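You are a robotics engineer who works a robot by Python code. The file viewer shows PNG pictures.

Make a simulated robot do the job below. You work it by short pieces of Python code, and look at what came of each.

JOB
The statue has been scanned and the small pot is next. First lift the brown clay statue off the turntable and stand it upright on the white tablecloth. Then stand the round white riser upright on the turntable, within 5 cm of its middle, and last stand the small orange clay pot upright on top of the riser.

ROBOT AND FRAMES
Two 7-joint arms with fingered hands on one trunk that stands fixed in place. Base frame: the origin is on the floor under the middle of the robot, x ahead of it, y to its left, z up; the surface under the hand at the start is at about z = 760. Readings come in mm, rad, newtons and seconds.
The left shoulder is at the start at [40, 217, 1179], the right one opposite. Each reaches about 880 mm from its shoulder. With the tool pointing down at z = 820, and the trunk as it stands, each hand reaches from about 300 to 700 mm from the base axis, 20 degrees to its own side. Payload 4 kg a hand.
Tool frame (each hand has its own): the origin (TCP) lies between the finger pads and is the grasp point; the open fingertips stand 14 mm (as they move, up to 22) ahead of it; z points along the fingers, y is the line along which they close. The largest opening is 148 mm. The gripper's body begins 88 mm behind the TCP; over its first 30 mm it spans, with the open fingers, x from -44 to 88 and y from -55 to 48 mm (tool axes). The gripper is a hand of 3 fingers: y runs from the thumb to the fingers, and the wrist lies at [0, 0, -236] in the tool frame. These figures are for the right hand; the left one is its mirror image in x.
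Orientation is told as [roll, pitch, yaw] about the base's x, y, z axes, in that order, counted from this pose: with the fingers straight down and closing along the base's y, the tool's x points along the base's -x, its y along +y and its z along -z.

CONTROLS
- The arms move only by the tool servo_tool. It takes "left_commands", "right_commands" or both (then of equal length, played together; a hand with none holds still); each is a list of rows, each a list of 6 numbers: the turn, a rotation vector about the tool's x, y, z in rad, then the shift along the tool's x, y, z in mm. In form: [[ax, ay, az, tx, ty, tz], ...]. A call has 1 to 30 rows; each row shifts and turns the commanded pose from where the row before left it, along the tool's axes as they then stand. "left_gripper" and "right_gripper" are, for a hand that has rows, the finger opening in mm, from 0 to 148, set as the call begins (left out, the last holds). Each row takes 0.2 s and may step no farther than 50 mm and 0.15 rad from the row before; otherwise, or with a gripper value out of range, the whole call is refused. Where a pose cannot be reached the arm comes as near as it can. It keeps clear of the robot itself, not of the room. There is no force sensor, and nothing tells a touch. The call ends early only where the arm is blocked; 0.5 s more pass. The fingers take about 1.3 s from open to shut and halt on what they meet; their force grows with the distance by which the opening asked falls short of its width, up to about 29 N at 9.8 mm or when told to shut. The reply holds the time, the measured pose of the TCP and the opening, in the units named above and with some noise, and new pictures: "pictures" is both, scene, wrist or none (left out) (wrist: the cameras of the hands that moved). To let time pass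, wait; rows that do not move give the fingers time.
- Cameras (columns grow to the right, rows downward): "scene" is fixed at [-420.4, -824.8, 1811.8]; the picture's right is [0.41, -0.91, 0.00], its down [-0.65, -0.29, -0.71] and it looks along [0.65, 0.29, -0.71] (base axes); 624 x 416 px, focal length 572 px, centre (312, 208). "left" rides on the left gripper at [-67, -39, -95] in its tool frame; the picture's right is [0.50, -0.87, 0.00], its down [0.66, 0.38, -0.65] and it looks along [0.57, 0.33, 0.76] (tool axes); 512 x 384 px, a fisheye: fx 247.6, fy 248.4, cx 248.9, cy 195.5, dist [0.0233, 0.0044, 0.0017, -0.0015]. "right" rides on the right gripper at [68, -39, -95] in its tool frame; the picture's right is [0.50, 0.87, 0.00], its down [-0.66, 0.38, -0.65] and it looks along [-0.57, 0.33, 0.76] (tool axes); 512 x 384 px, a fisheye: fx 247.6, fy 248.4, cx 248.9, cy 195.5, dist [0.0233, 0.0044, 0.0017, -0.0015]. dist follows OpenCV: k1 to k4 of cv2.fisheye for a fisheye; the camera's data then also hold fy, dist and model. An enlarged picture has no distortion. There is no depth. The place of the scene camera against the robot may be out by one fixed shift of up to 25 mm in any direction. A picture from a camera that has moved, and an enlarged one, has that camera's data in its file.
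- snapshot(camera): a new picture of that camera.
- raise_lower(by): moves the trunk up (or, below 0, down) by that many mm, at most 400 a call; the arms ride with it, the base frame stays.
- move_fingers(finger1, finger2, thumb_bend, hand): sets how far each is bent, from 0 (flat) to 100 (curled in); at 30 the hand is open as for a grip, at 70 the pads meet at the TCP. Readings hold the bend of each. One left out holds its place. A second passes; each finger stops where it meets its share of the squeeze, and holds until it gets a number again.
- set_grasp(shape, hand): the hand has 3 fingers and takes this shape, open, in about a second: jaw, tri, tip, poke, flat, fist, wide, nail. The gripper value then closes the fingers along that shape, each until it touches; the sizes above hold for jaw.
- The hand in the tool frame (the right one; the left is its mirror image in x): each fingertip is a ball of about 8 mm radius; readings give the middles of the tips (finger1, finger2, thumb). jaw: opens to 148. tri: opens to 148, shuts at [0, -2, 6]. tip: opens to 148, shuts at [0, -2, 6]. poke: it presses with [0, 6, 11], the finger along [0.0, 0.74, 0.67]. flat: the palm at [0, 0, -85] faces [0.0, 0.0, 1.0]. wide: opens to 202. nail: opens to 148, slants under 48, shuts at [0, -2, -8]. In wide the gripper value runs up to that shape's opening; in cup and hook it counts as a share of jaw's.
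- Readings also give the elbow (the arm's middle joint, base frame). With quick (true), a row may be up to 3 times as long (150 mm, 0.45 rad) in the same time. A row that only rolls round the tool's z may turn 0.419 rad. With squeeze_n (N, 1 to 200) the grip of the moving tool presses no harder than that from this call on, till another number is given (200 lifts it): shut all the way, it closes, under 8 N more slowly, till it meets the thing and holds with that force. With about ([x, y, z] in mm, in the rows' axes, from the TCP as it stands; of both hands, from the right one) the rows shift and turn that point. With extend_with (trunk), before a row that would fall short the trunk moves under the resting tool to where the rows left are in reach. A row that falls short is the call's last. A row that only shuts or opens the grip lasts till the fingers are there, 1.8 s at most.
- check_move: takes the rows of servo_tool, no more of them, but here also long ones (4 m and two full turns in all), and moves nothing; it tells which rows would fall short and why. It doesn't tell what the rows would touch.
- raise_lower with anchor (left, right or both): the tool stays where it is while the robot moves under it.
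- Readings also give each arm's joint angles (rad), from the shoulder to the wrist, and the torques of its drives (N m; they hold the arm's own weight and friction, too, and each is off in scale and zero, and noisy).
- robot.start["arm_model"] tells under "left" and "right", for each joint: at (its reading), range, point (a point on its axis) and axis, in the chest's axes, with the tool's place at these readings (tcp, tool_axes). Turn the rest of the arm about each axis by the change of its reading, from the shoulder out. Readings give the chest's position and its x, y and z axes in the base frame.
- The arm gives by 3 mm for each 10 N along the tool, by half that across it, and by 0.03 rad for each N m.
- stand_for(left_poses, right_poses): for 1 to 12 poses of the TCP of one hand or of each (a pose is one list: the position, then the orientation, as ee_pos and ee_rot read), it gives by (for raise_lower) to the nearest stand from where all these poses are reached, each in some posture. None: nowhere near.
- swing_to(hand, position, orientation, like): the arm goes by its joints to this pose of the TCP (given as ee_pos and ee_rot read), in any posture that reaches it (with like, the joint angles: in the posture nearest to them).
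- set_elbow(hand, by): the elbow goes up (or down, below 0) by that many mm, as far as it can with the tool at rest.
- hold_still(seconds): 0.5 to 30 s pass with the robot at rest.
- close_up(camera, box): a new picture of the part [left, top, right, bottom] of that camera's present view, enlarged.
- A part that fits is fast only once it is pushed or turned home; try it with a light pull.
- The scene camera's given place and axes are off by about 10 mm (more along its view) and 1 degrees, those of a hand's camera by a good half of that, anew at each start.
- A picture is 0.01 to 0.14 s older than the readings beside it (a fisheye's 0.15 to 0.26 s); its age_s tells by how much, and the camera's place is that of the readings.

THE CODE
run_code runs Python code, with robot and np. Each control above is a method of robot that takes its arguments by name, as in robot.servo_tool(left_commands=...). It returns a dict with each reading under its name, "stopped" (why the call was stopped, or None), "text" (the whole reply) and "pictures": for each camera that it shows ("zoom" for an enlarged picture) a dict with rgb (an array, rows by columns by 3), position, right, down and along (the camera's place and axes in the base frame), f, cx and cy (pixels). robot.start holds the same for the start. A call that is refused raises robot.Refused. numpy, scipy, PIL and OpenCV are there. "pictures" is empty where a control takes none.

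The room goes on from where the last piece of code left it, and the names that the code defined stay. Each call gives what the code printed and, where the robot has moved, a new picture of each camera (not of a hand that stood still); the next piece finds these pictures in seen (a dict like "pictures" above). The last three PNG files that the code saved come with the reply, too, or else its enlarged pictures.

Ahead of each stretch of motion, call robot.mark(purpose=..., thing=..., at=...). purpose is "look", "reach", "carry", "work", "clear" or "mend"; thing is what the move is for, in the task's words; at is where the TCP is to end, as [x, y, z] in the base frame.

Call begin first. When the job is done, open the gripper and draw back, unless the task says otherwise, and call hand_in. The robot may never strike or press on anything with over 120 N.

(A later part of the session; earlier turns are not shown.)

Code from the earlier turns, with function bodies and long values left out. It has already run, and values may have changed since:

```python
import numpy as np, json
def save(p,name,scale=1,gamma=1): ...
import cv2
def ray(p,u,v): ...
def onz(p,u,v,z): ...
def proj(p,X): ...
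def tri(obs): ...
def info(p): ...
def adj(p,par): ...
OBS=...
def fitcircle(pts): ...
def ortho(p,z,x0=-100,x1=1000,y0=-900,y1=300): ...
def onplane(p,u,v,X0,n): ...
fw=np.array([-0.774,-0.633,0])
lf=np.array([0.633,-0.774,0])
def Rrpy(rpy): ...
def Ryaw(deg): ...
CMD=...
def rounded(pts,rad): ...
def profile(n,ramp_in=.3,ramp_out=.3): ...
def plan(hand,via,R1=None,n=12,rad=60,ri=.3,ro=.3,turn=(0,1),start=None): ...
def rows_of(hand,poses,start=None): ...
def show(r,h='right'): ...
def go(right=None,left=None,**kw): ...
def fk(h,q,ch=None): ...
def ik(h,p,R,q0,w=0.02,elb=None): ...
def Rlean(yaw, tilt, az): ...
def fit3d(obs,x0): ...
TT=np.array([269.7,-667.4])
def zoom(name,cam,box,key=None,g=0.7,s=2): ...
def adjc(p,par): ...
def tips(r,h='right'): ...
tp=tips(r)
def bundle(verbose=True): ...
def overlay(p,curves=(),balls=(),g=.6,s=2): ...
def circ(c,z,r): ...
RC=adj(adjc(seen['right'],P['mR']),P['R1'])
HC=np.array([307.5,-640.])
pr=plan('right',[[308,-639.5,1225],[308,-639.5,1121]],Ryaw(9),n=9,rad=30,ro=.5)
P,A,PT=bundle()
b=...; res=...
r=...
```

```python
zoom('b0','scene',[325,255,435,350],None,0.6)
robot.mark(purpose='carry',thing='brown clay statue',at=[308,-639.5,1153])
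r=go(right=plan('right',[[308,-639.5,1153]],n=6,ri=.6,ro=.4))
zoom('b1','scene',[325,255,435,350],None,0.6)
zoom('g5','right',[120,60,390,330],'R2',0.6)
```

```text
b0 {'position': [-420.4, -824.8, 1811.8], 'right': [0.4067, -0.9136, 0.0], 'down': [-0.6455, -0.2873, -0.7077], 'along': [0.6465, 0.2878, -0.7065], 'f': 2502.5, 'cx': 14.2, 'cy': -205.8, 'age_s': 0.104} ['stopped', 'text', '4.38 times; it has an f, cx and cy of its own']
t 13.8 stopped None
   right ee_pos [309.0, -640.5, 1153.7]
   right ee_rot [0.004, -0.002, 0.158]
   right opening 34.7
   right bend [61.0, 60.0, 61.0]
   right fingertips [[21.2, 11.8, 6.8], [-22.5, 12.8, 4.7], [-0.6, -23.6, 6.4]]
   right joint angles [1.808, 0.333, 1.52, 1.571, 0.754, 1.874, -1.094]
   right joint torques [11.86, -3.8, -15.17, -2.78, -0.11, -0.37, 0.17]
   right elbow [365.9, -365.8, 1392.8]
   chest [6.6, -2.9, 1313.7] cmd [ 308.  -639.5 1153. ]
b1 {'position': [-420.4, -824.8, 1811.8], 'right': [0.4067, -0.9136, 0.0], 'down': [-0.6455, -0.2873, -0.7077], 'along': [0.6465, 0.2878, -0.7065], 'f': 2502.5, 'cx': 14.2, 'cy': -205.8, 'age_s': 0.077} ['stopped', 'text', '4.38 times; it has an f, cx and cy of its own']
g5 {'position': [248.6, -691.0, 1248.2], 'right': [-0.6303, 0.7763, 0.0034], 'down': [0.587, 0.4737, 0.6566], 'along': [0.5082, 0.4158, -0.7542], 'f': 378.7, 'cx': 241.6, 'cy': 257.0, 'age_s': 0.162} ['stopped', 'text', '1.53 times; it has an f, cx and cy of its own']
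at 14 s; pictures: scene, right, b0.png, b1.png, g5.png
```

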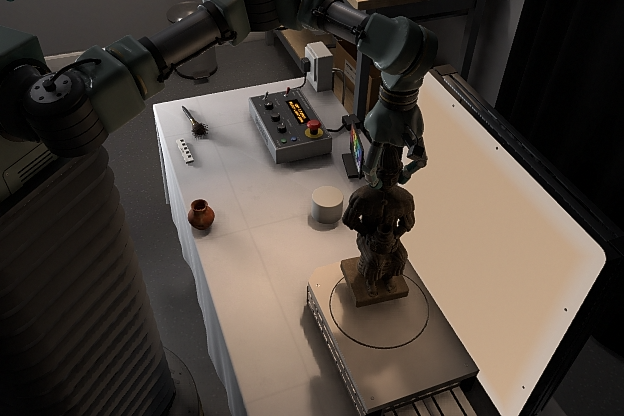

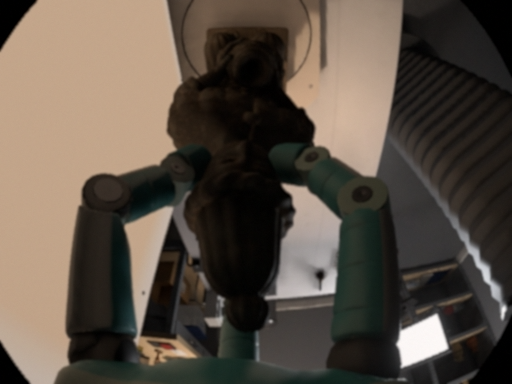

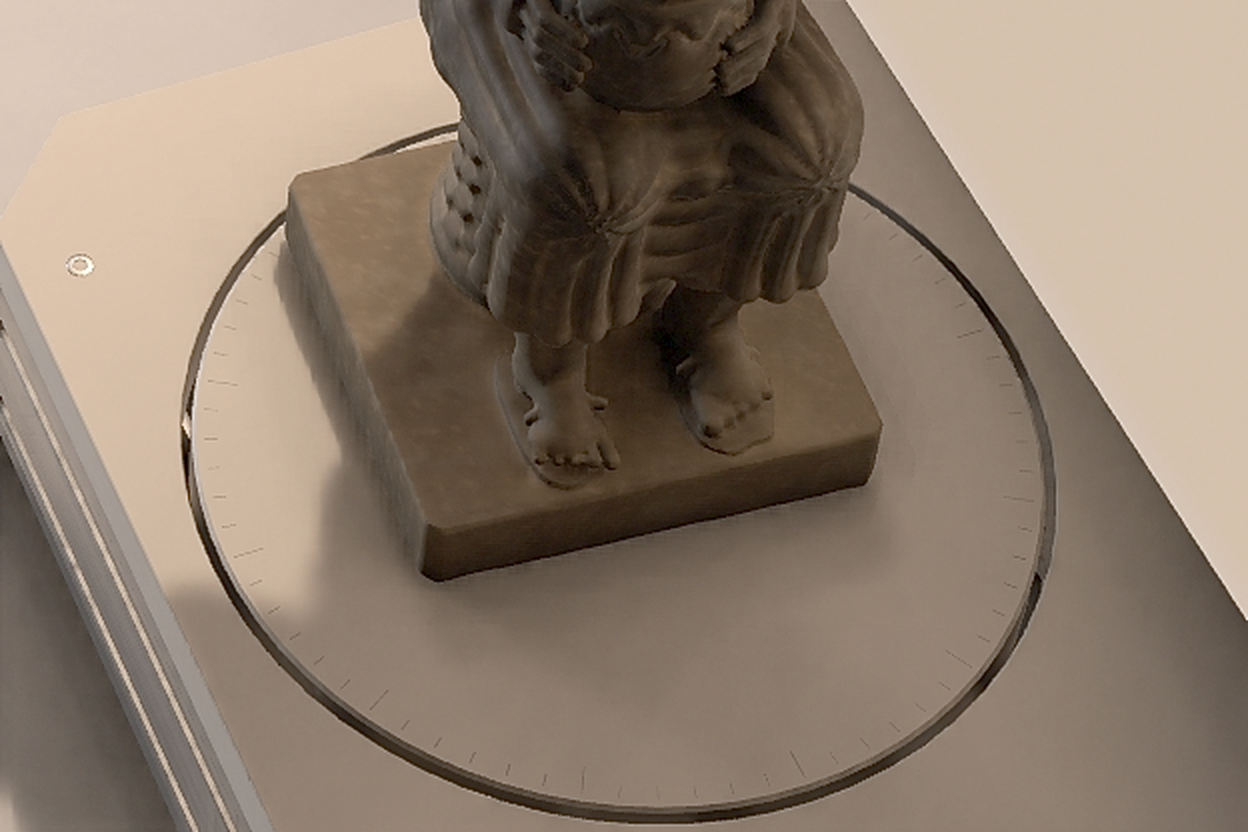

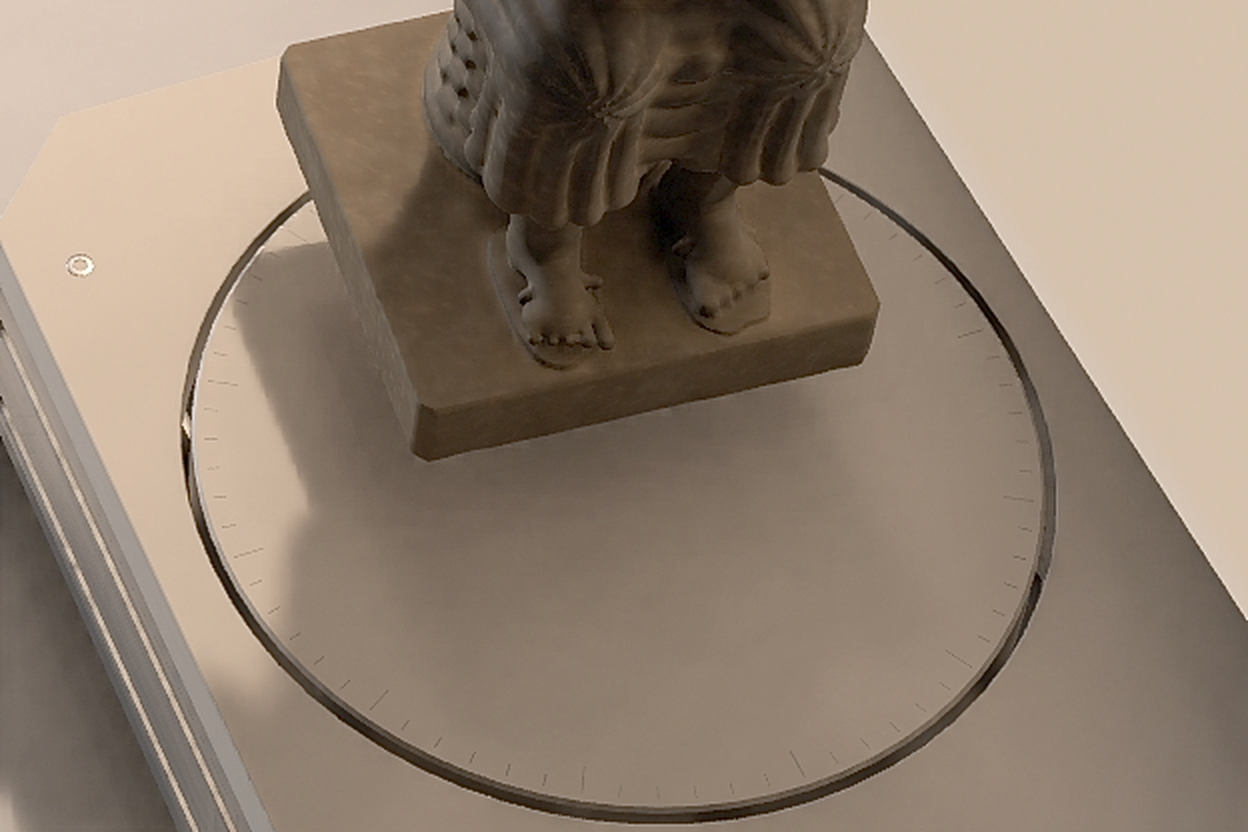

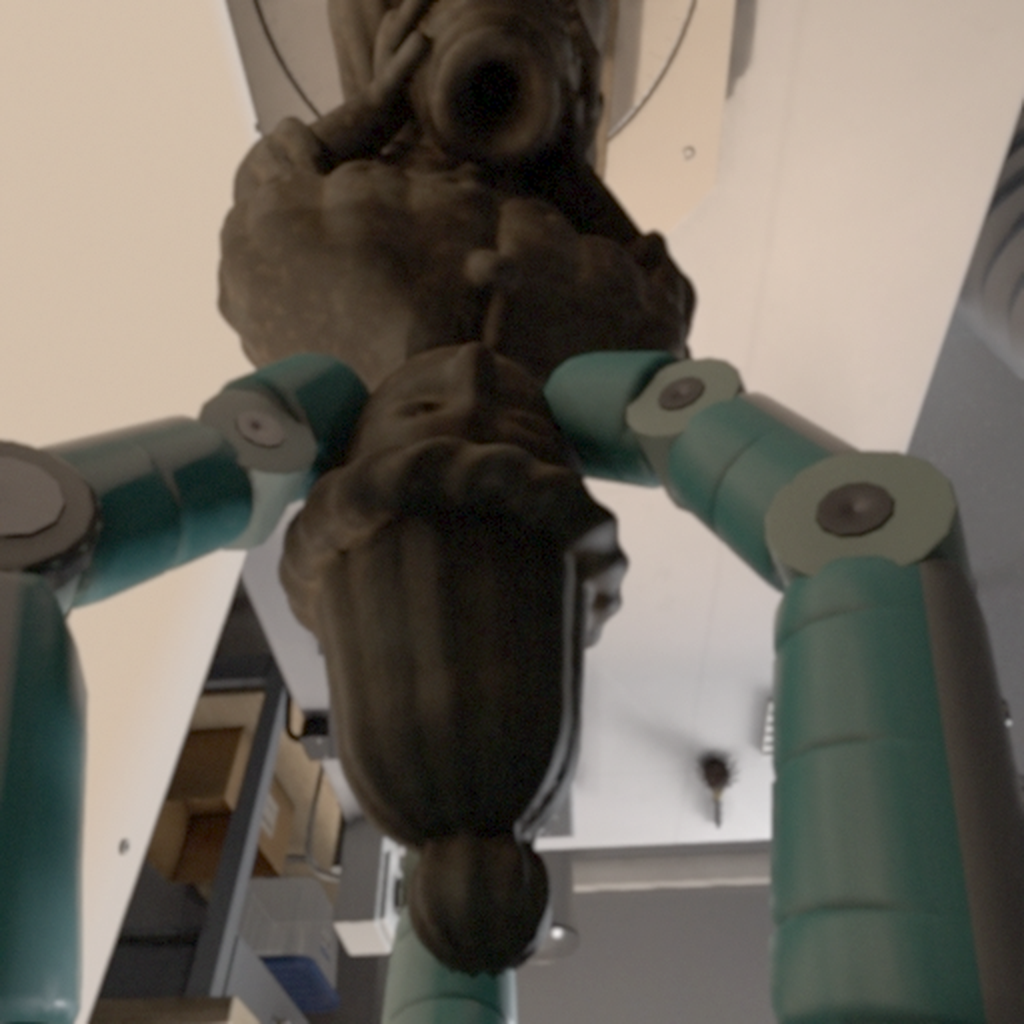

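```python
nn=np.array([0.705,-0.709,0]);tt=np.array([0.709,0.705,0])
RC=adjc(seen['right'],P['mR'])
print('table edge n',[round(onz(RC,u,v,762)@nn,1) for u,v in [(402,5),(398,60),(390,125)]],'housing n',[round(onz(A['s3'],u/2,v/2,840)@nn,1) for u,v in [(226,180),(516,802)]])
print('crease2',tri([(A['s3'],116,334),(A['l1'],298.5,398.5)]))
pr=plan('right',[[96,-544,1153],[96,-544,1060]],Ryaw(14),n=18,rad=32,ri=.35,ro=.45,turn=(0,.7))
c=robot.check_move(right_commands=rows_of('right',pr));print(c['text'])
if 'every row is in reach' in c['text']:
    robot.mark(purpose='carry',thing='brown clay statue',at=[100,-540,1042])
    r=go(right=pr)
    zoom('c1','scene',[215,290,345,410],None,0.6)
    zoom('c2','right',[130,0,380,150],'R3',0.6)
```

```text
table edge n [np.float64(357.2), np.float64(355.6), np.float64(349.1)] housing n [np.float64(549.5), np.float64(550.9)]
crease2 (array([  99.4, -594.7,  750.3]), [2.0, 2.0])
every row is in reach
right fingertips at the last pose, as now bent (base frame): [[73.0, -538.0, 1054.0], [116.0, -526.0, 1055.0], [102.0, -568.0, 1054.0]]
t 17.7 stopped None
   right ee_pos [97.9, -542.3, 1059.8]
   right ee_rot [0.004, 0.004, 0.239]
   right opening 34.4
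   right bend [61.0, 60.0, 61.0]
   right fingertips [[20.4, 13.3, 5.4], [-22.5, 12.8, 4.7], [-0.6, -23.6, 6.4]]
   right joint angles [1.813, 0.529, 1.696, 2.295, 1.145, 1.478, -1.906]
   right joint torques [6.14, -2.74, -12.71, -0.05, -0.01, -0.25, 0.15]
   right elbow [331.3, -429.0, 1386.3]
   chest [4.6, -3.8, 1316.8] cmd [  96. -544. 1060.]
c1 {'position': [-420.4, -824.8, 1811.8], 'right': [0.4067, -0.9136, 0.0], 'down': [-0.6455, -0.2873, -0.7077], 'along': [0.6465, 0.2878, -0.7065], 'f': 1981.1, 'cx': 422.9, 'cy': -284.3, 'age_s': 0.111} ['stopped', 'text', '3.47 times; it has an f, cx and cy of its own']
c2 {'position': [41.1, -599.4, 1153.4], 'right': [-0.6906, 0.7232, 0.0077], 'down': [0.5516, 0.5198, 0.6524], 'along': [0.4678, 0.4547, -0.7578], 'f': 365.2, 'cx': 240.3, 'cy': 491.3, 'age_s': 0.162} ['stopped', 'text', '1.47 times; it has an f, cx and cy of its own']
at 18 s; pictures: scene, right, c1.png, c2.png
```

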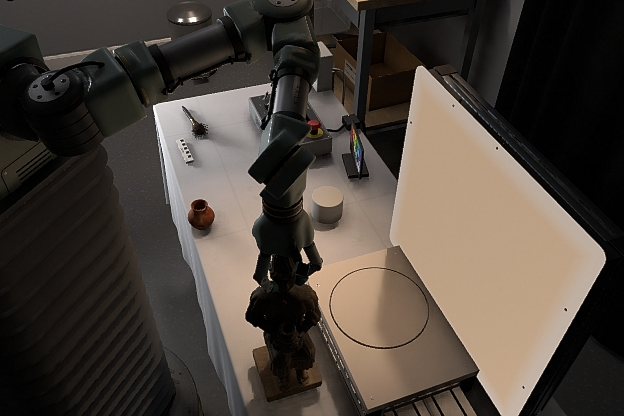

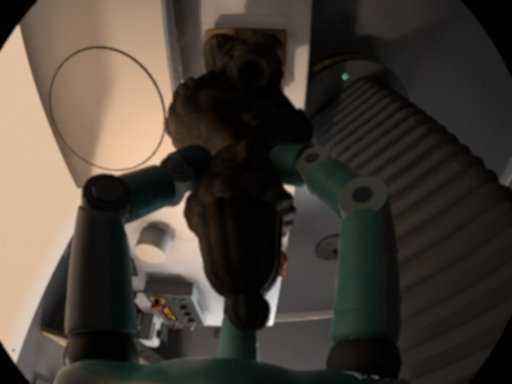

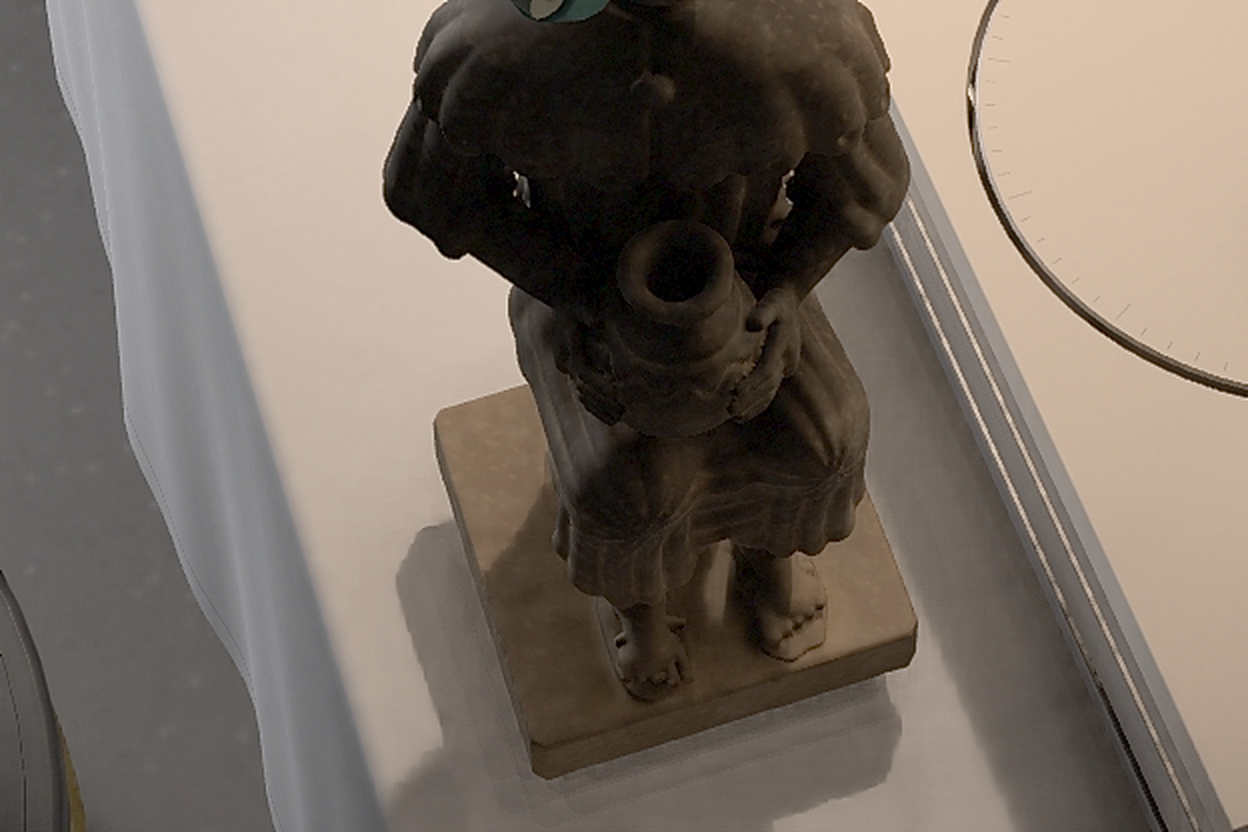

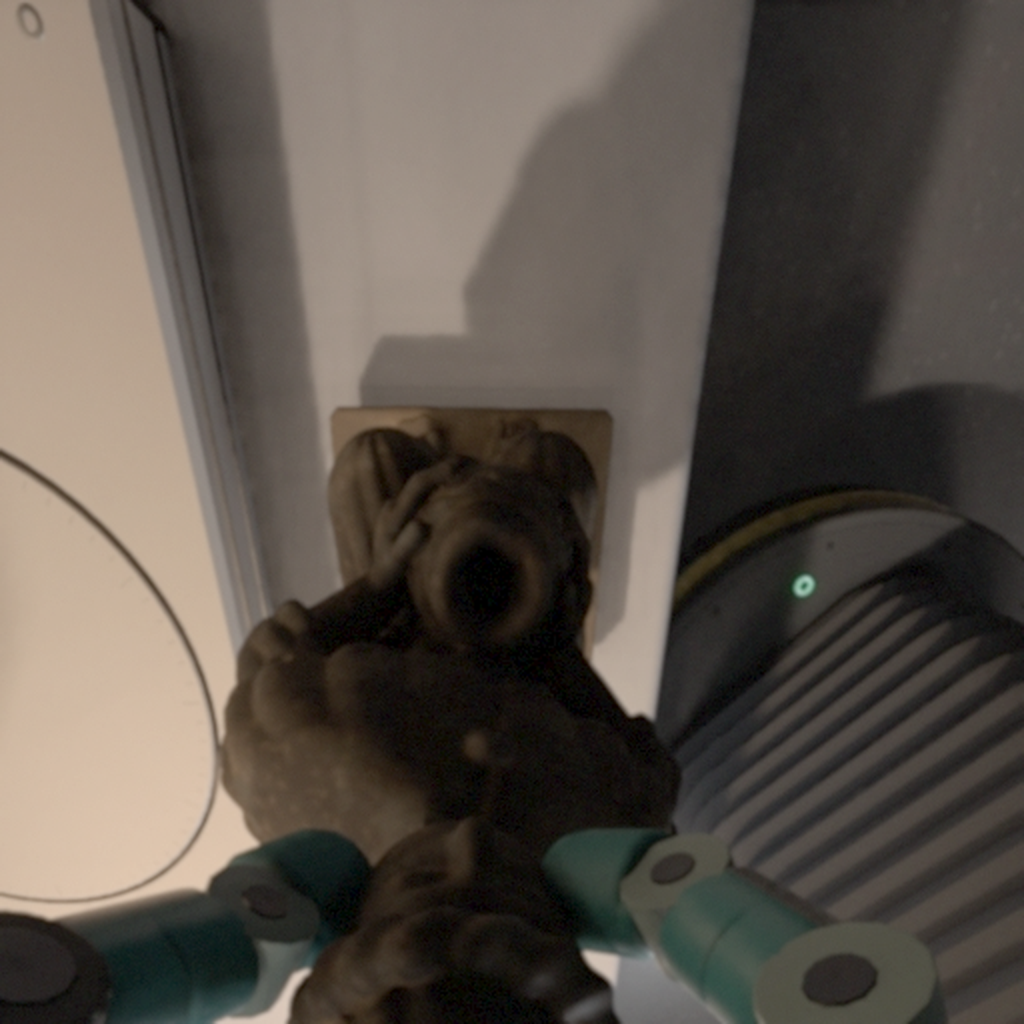

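```python
OBS['screw2'].append(('c2',29,20))
P,A,PT=bundle()
for z in (756,760,764,768):
    print(z,'edge n scene',[round(float(onz(A['c1'],u/2,v/2,z)@nn),1) for u,v in [(140,0),(265,420),(388,830)]],'hand',[round(float(onz(A['c2'],u/2,v/2,z)@nn),1) for u,v in [(753,0),(692,480),(659,715)]])
for nm,a,b in [('front right',(533,742),(609,411)),('front left',(917,627),(335,410))]:
    X,e=tri([(A['c1'],a[0]/2,a[1]/2),(A['c2'],b[0]/2,b[1]/2)]);print(nm,X,e,'n',X@nn)
print('shadow corner',tri([(A['c1'],888/2,780/2),(A['c2'],381/2,336/2)]))
print('shadow notch',tri([(A['c1'],443/2,748/2),(A['c2'],640/2,487/2)]))
print('tt',*fit3d({'s3':[(332,287),(360,200),(400,428),(590,503),(740,455),(813,320),(770,212),(450,127)],'c2':[(0,452),(130,560),(213,740),(170,865),(50,900)],'h1':[(257,170),(285,5),(315,360),(800,170),(770,5),(680,447)],'h3':[(608,900),(650,930),(882,755),(840,720)]},[270,-667,840,100]))
```

```text
L0 [-0.5  0.5  0.7] [0.0, 0.04, 0.0]
L1 [ 1.  -0.2 -0.1] [-0.02, -0.05, 0.01]
R0 [-0.3  0.2 -0.6] [-0.01, 0.03, 0.07]
R1 [ 1.3  0.1 -0.7] [-0.03, -0.02, -0.0]
R2 [-0.8  1.1  1.5] [0.06, 0.01, -0.04]
R3 [ 0.1 -0.6  0.2] [-0.02, -0.0, -0.0]
S [ -9.7  -1.7 -10.8] [-0.27, -0.86, 0.49]
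mL [ 0.1  1.  -4.7] [0.29, 0.6, 0.19]
mR [3.4 3.2 0.9] [0.44, 0.44, -0.08]
potmouth [ 375.7 -168.1  827.7] [0.4, 1.1, 0.1, 0.5, 0.1, 0.8]
brush [792.9 170.9 758.8] [0.3, 0.1, 0.4, 0.1, 0.6]
sc1 [630.6  84.9 766.5] [0.2, 0.2, 1.1, 0.6]
sc2 [575.  -12.6 765.8] [0.4, 0.6, 0.5, 0.7]
tcorner [763.8 262.7 757.2] [0.5, 0.2, 0.5, 0.3, 0.6]
green [ 702.4 -235.6  819.6] [0.5, 0.6, 0.4, 0.3]
blue [ 724.6 -256.   818.4] [0.1, 0.3, 0.2]
red [ 765.6 -298.8  857.8] [0.2, 0.3]
risertop [ 546.2 -436.5  818.3] [0.3, 1.1, 0.8]
screw1 [ 264.2 -534.6  839. ] [0.8, 0.1, 1.0, 0.2, 0.5, 0.3]
screw2 [  71.9 -728.1  838.6] [0.3, 0.2, 0.3, 0.2]
bc1 [ 291.1 -577.3  861.5] [0.7, 0.5]
bc2 [ 214.6 -643.4  857.8] [1.1, 0.5, 0.8]
crease [ 411.7 -280.2  761.7] [0.3, 0.4, 0.8, 0.4]
boxc [ 666.8 -230.   811.8] [0.7, 1.6]
knob [ 316.9 -630.7 1180.4] [0.5, 0.1, 0.3]
bc3 [ 283.2 -726.5  860.3] [1.8, 1.0]
lap [ 273.6 -662.3 1023.5] [1.6, 0.4, 2.6]
button [ 293.2 -648.7 1068.1] [1.6, 0.8, 0.4]
pscrew [ 490.1 -627.4 1140.8] [0.1, 1.4, 0.6, 0.6]
nose [ 290.1 -653.4 1116.2] [0.3, 0.2]
[[1.0, 0.1], [-1.1, 0.5], [-0.9, 0.0], [2.5, -3.0], [-5.2, -0.7]]
756 edge n scene [354.3, 353.6, 353.2] hand [353.5, 350.9, 350.6]
760 edge n scene [354.0, 353.3, 353.0] hand [354.5, 351.9, 351.6]
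764 edge n scene [353.7, 353.0, 352.7] hand [355.5, 352.9, 352.6]
768 edge n scene [353.5, 352.8, 352.4] hand [356.4, 353.9, 353.6]
front right [  13.  -545.1  796.8] [1.8, 1.8] n 395.6257973339112
front left [  87.1 -623.6  796.9] [0.5, 0.5] n 503.55974984433766
shadow corner (array([  59.9, -627.5,  760. ]), [0.7, 0.7])
shadow notch (array([  18.1, -510. ,  756.9]), [0.1, 0.1])
tt [ 269.6 -670.4  838.9  100.5] [ 0.3 -0.2 -0.1  0.8 -0.5  1.  -0.2  0.8  0.7 -0.1 -0.9 -0.9 -2.5 -0.9
 -1.4 -0.8  0.5  0.7  2.5 -0.9 -0.8  1.3  1.6]
at 18 s; pictures: none, as the robot has not moved
```

```python
robot.mark(purpose='carry',thing='brown clay statue',at=[103.5,-536.5,1040.5])
Rr=CMD['right'][1]
pr=[(np.array(p,float),Rr) for p in [[96,-544,1057.5],[96,-544,1052.5],[96,-544,1047.5],[96.5,-543.5,1044],[99,-541,1042.3],[102,-538,1041],[103.5,-536.5,1040.5]]]
r=go(right=pr)
zoom('c3','scene',[215,290,345,410],None,0.6)
zoom('c4','right',[130,0,380,150],'R4',0.6)
```

```text
t 19.5 stopped None
   right ee_pos [103.0, -537.5, 1040.9]
   right ee_rot [-0.002, 0.008, 0.24]
   right opening 34.4
   right bend [61.0, 61.0, 61.0]
   right fingertips [[20.5, 12.1, 6.7], [-21.7, 12.8, 5.2], [-0.6, -23.6, 6.4]]
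   right joint angles [1.768, 0.511, 1.763, 2.314, 1.22, 1.47, -1.916]
   right joint torques [6.11, -2.44, -11.68, 0.21, -0.01, -0.02, 0.25]
   right elbow [338.1, -418.8, 1371.9]
   chest [4.7, -3.4, 1316.9] cmd [ 103.5 -536.5 1040.5]
c3 {'position': [-420.4, -824.8, 1811.8], 'right': [0.4067, -0.9136, 0.0], 'down': [-0.6455, -0.2873, -0.7077], 'along': [0.6465, 0.2878, -0.7065], 'f': 1981.1, 'cx': 422.9, 'cy': -284.3, 'age_s': 0.069} ['stopped', 'text', '3.47 times; it has an f, cx and cy of its own']
c4 {'position': [46.4, -591.9, 1138.2], 'right': [-0.6909, 0.7229, 0.0032], 'down': [0.5509, 0.5236, 0.6499], 'along': [0.4682, 0.4508, -0.7599], 'f': 365.2, 'cx': 240.3, 'cy': 491.3, 'age_s': 0.186} ['stopped', 'text', '1.47 times; it has an f, cx and cy of its own']
at 19 s; pictures: scene, right, c3.png, c4.png
```

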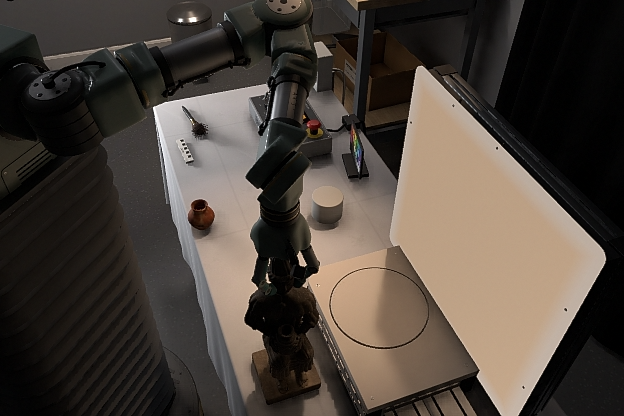

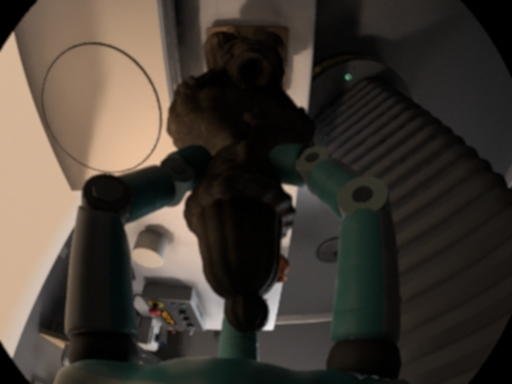

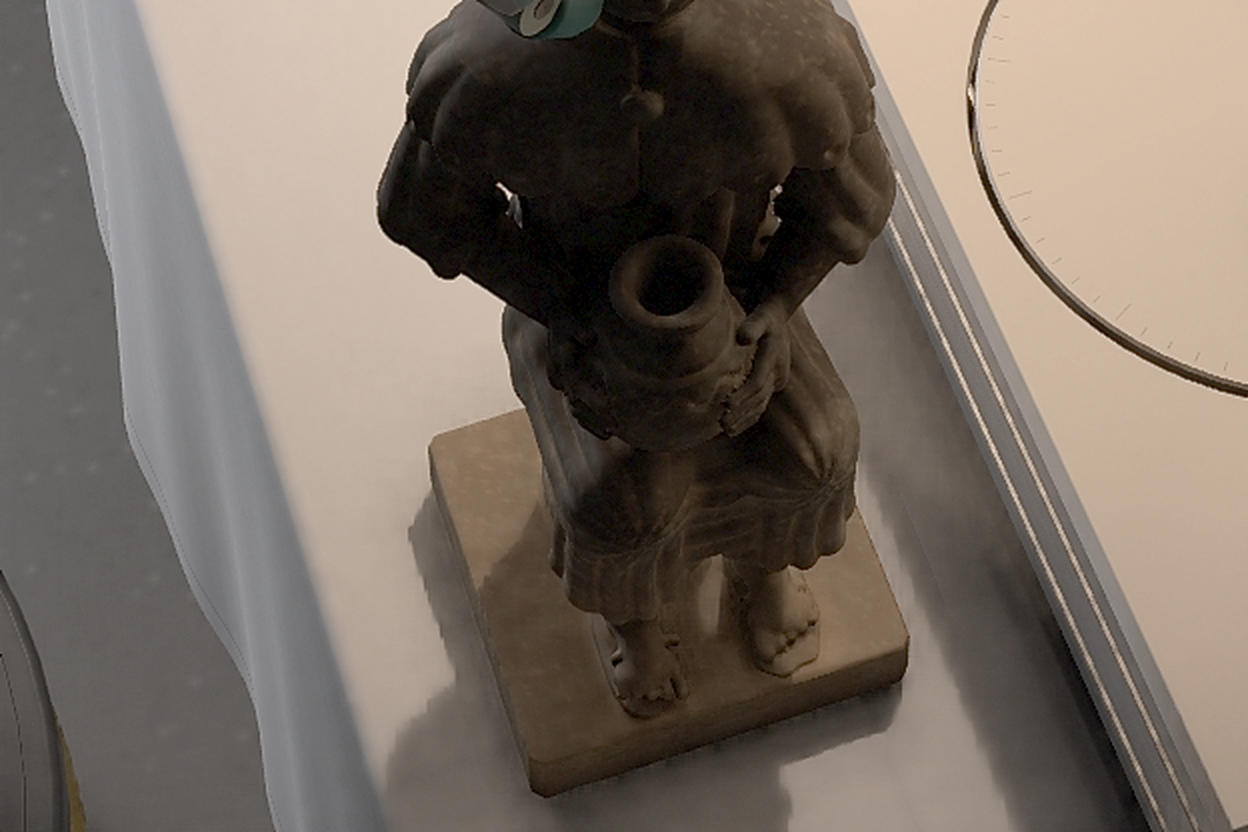

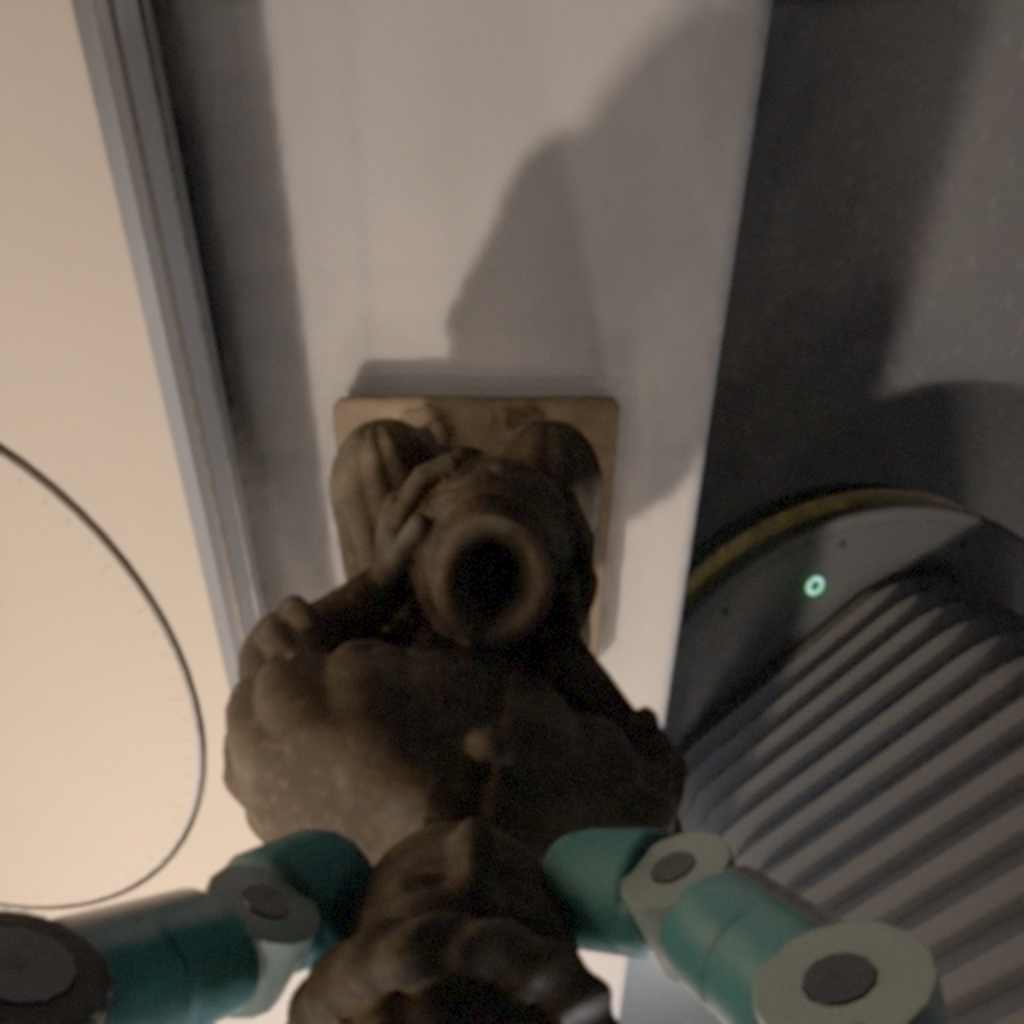

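```python
robot.mark(purpose='carry',thing='brown clay statue',at=[108,-532,1038])
pr=[(np.array(p,float),Rr) for p in [[105.7,-534.3,1039.2],[108,-532,1038]]]
r=go(right=pr)
zoom('c5','scene',[215,290,345,410],None,0.6)
zoom('c6','right',[130,0,380,150],'R4',0.6)
```

```text
t 20.4 stopped None
   right ee_pos [107.7, -532.2, 1039.2]
   right ee_rot [-0.003, 0.011, 0.243]
   right opening 34.5
   right bend [61.0, 61.0, 61.0]
   right fingertips [[20.5, 12.1, 6.7], [-21.7, 12.8, 5.2], [-0.6, -23.6, 6.4]]
   right joint angles [1.758, 0.492, 1.773, 2.325, 1.23, 1.47, -1.911]
   right joint torques [6.35, -1.83, -11.4, 0.31, -0.19, 0.11, 0.21]
   right elbow [344.5, -415.4, 1371.0]
   chest [6.2, -4.0, 1316.5] cmd [ 108. -532. 1038.]
c5 {'position': [-420.4, -824.8, 1811.8], 'right': [0.4067, -0.9136, 0.0], 'down': [-0.6455, -0.2873, -0.7077], 'along': [0.6465, 0.2878, -0.7065], 'f': 1981.1, 'cx': 422.9, 'cy': -284.3, 'age_s': 0.106} ['stopped', 'text', '3.47 times; it has an f, cx and cy of its own']
c6 {'position': [51.6, -587.7, 1135.0], 'right': [-0.6929, 0.721, 0.0022], 'down': [0.5512, 0.5278, 0.6463], 'along': [0.4648, 0.449, -0.7631], 'f': 365.2, 'cx': 240.3, 'cy': 491.3, 'age_s': 0.19} ['stopped', 'text', '1.47 times; it has an f, cx and cy of its own']
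at 20 s; pictures: scene, right, c5.png, c6.png
```

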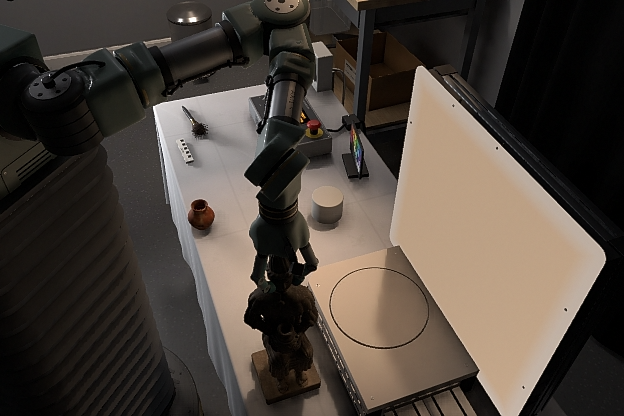

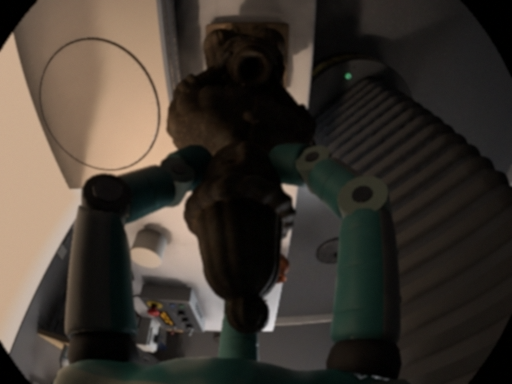

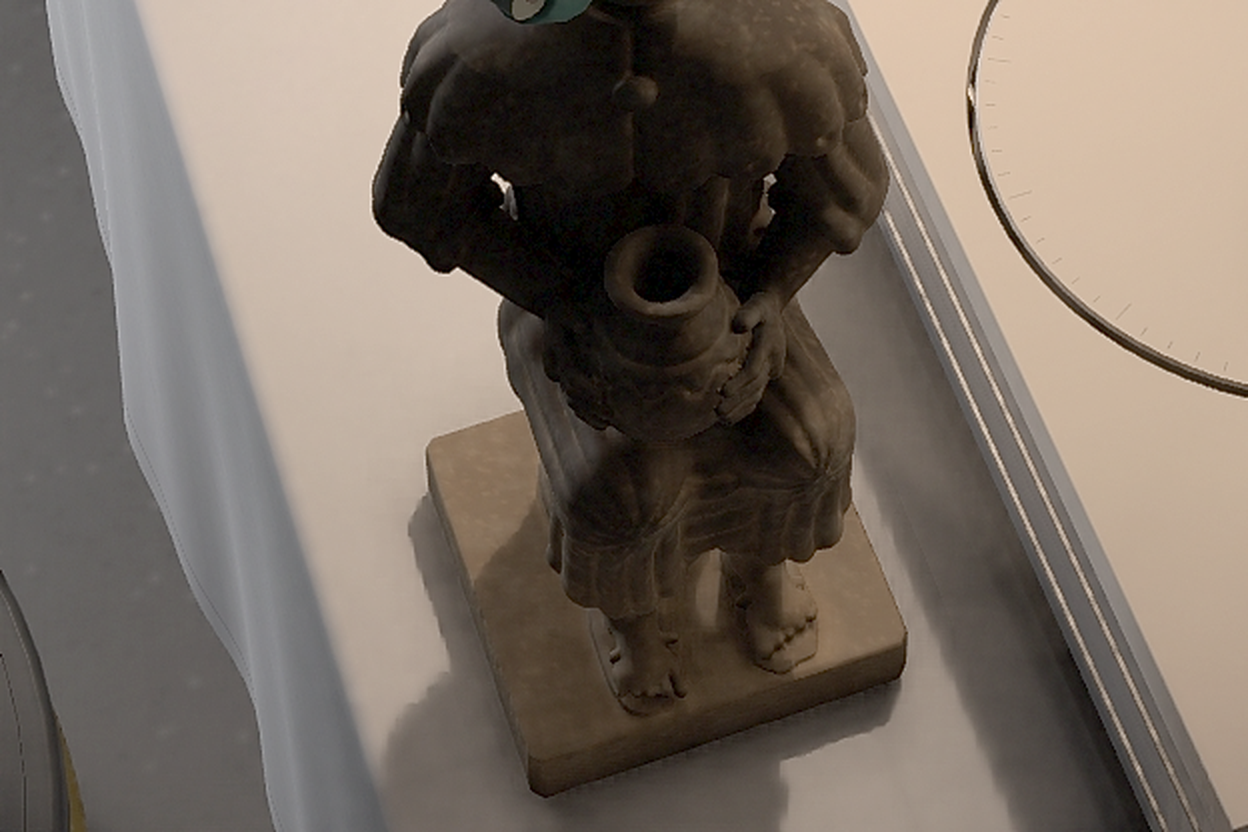

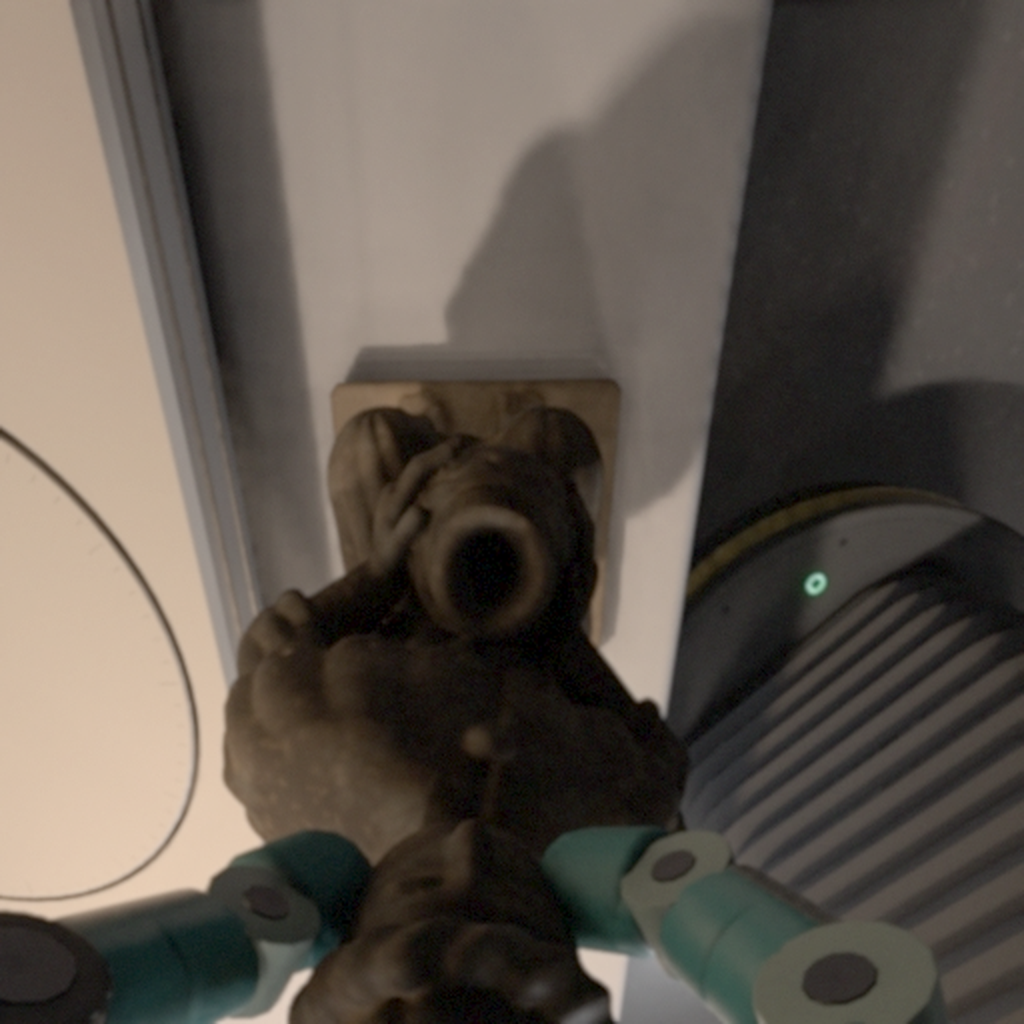

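```python
RIS=np.array([546,-436.5]);TT=np.array([269.6,-670])
chk=[(np.array(p,float),Ryaw(14)) for p in [[108,-532,1165],[240,-503,1165],[*RIS,930],[*RIS,795],[*RIS,920],[*TT,920],[*TT,873]]]
print(robot.check_move(right_commands=rows_of('right',chk))['text'])
robot.mark(purpose='clear',thing='brown clay statue',at=[108,-532,1165])
r=go(right=[CMD['right']],right_gripper=116)
zoom('c7','scene',[205,230,355,410],None,0.6)
```

```text
every row is in reach
right fingertips at the last pose, as now bent (base frame): [[247.0, -664.0, 867.0], [288.0, -653.0, 868.0], [276.0, -694.0, 867.0]]
t 22.9 stopped None
   right ee_pos [106.6, -531.3, 1038.4]
   right ee_rot [0.001, 0.001, 0.239]
   right opening 115.9
   right bend [39.0, 39.0, 39.0]
   right fingertips [[56.7, 33.7, 5.5], [-56.7, 32.9, 5.1], [0.0, -66.1, 5.9]]
   right joint angles [1.758, 0.501, 1.78, 2.314, 1.23, 1.471, -1.908]
   right joint torques [5.94, -1.09, -6.26, -0.2, 0.05, -0.06, 0.19]
   right elbow [343.7, -415.9, 1370.4]
   chest [5.7, -0.7, 1317.2] cmd [ 108. -532. 1038.]
c7 {'position': [-420.4, -824.8, 1811.8], 'right': [0.4067, -0.9136, 0.0], 'down': [-0.6455, -0.2873, -0.7077], 'along': [0.6465, 0.2878, -0.7065], 'f': 1320.7, 'cx': 386.0, 'cy': -50.8, 'age_s': 0.067} ['stopped', 'text', '2.31 times; it has an f, cx and cy of its own']
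at 23 s; pictures: scene, right, c7.png
```

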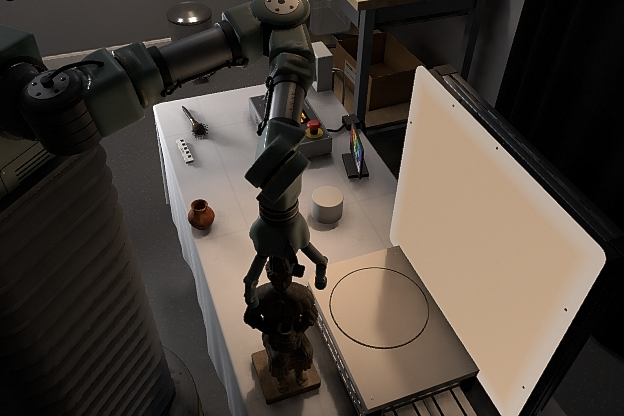

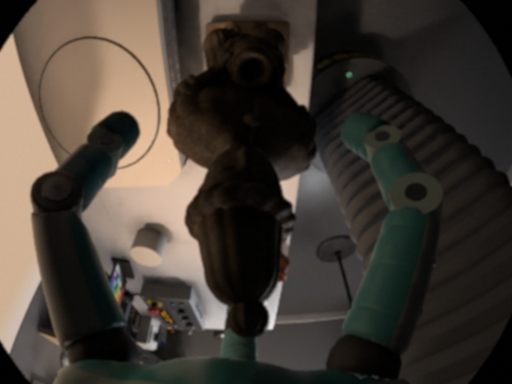

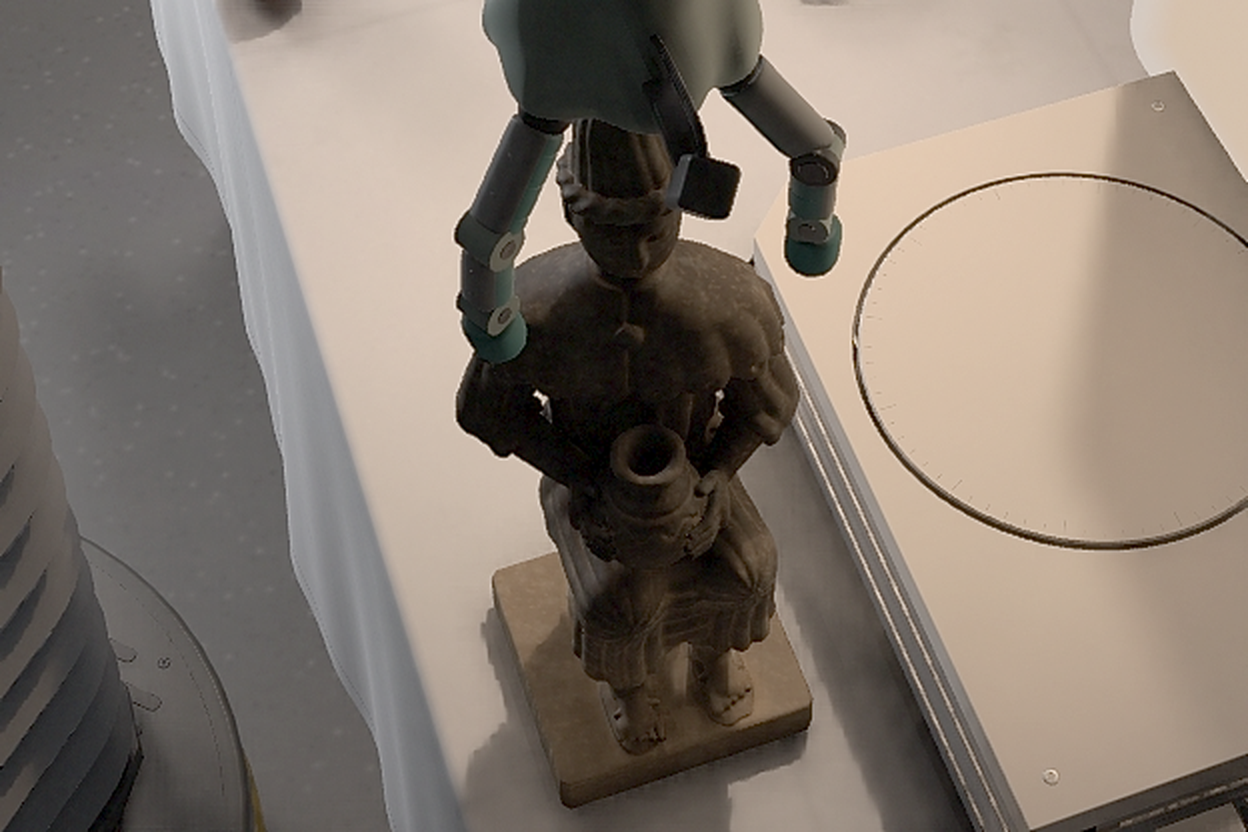

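```python
pr=plan('right',[[108,-532,1165],[250,-500,1165],[*RIS,950],[*RIS,865]],Ryaw(14),n=21,rad=[35,70,70],ri=.3,ro=.3)
rows=rows_of('right',pr);print(np.array([p for p,R in pr]),max(np.linalg.norm(x[3:]) for x in rows))
c=robot.check_move(right_commands=rows);print(c['text'])
if 'every row is in reach' in c['text']:
    robot.mark(purpose='reach',thing='round white riser',at=[*RIS,794])
    r=go(right=pr)
    zoom('d1','scene',[270,120,390,240],None,0.7)
    zoom('d2','right',[130,30,370,260],'R5',0.7)
```

```text
[[ 108.  -532.  1043.3]
 [ 108.  -532.  1058.9]
 [ 108.  -532.  1083.8]
 [ 108.  -532.  1116.4]
 [ 114.3 -530.6 1153.6]
 [ 151.7 -522.1 1165. ]
 [ 193.3 -512.8 1164.7]
 [ 234.4 -503.6 1158.6]
 [ 273.5 -495.  1144. ]
 [ 309.1 -487.3 1122. ]
 [ 343.1 -480.  1097.3]
 [ 377.1 -472.7 1072.7]
 [ 411.1 -465.4 1048. ]
 [ 445.1 -458.1 1023.3]
 [ 479.1 -450.9  998.6]
 [ 510.9 -444.   972.5]
 [ 532.7 -439.4  941.4]
 [ 543.  -437.1  910.6]
 [ 545.9 -436.5  885.9]
 [ 546.  -436.5  870.3]
 [ 546.  -436.5  865. ]] 42.637899017749554
every row is in reach
right fingertips at the last pose, as now bent (base frame): [[483.0, -419.0, 859.0], [594.0, -392.0, 859.0], [562.0, -502.0, 859.0]]
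t 28.0 stopped None
   right ee_pos [547.4, -437.9, 865.1]
   right ee_rot [-0.001, 0.003, 0.239]
   right opening 116.0
   right bend [39.0, 39.0, 39.0]
   right fingertips [[56.7, 33.7, 5.5], [-56.7, 32.9, 5.1], [0.0, -66.1, 5.9]]
   right joint angles [1.122, -0.063, 1.47, 1.047, 1.485, 1.686, -0.178]
   right joint torques [13.67, 2.78, -6.15, 2.59, -0.08, -0.06, 0.09]
   right elbow [369.5, -224.2, 1162.8]
   chest [6.1, -0.2, 1317.1] cmd [ 546.  -436.5  865. ]
d1 {'position': [-420.4, -824.8, 1811.8], 'right': [0.4067, -0.9136, 0.0], 'down': [-0.6455, -0.2873, -0.7077], 'along': [0.6465, 0.2878, -0.7065], 'f': 1981.1, 'cx': 249.6, 'cy': 305.1, 'age_s': 0.123} ['stopped', 'text', '3.47 times; it has an f, cx and cy of its own']
d2 {'position': [490.3, -493.6, 961.2], 'right': [-0.6928, 0.7211, -0.0005], 'down': [0.5465, 0.5255, 0.6521], 'along': [0.4704, 0.4515, -0.7582], 'f': 414.5, 'cx': 252.9, 'cy': 372.7, 'age_s': 0.174} ['stopped', 'text', '1.67 times; it has an f, cx and cy of its own']
at 28 s; pictures: scene, right, d1.png, d2.png
```

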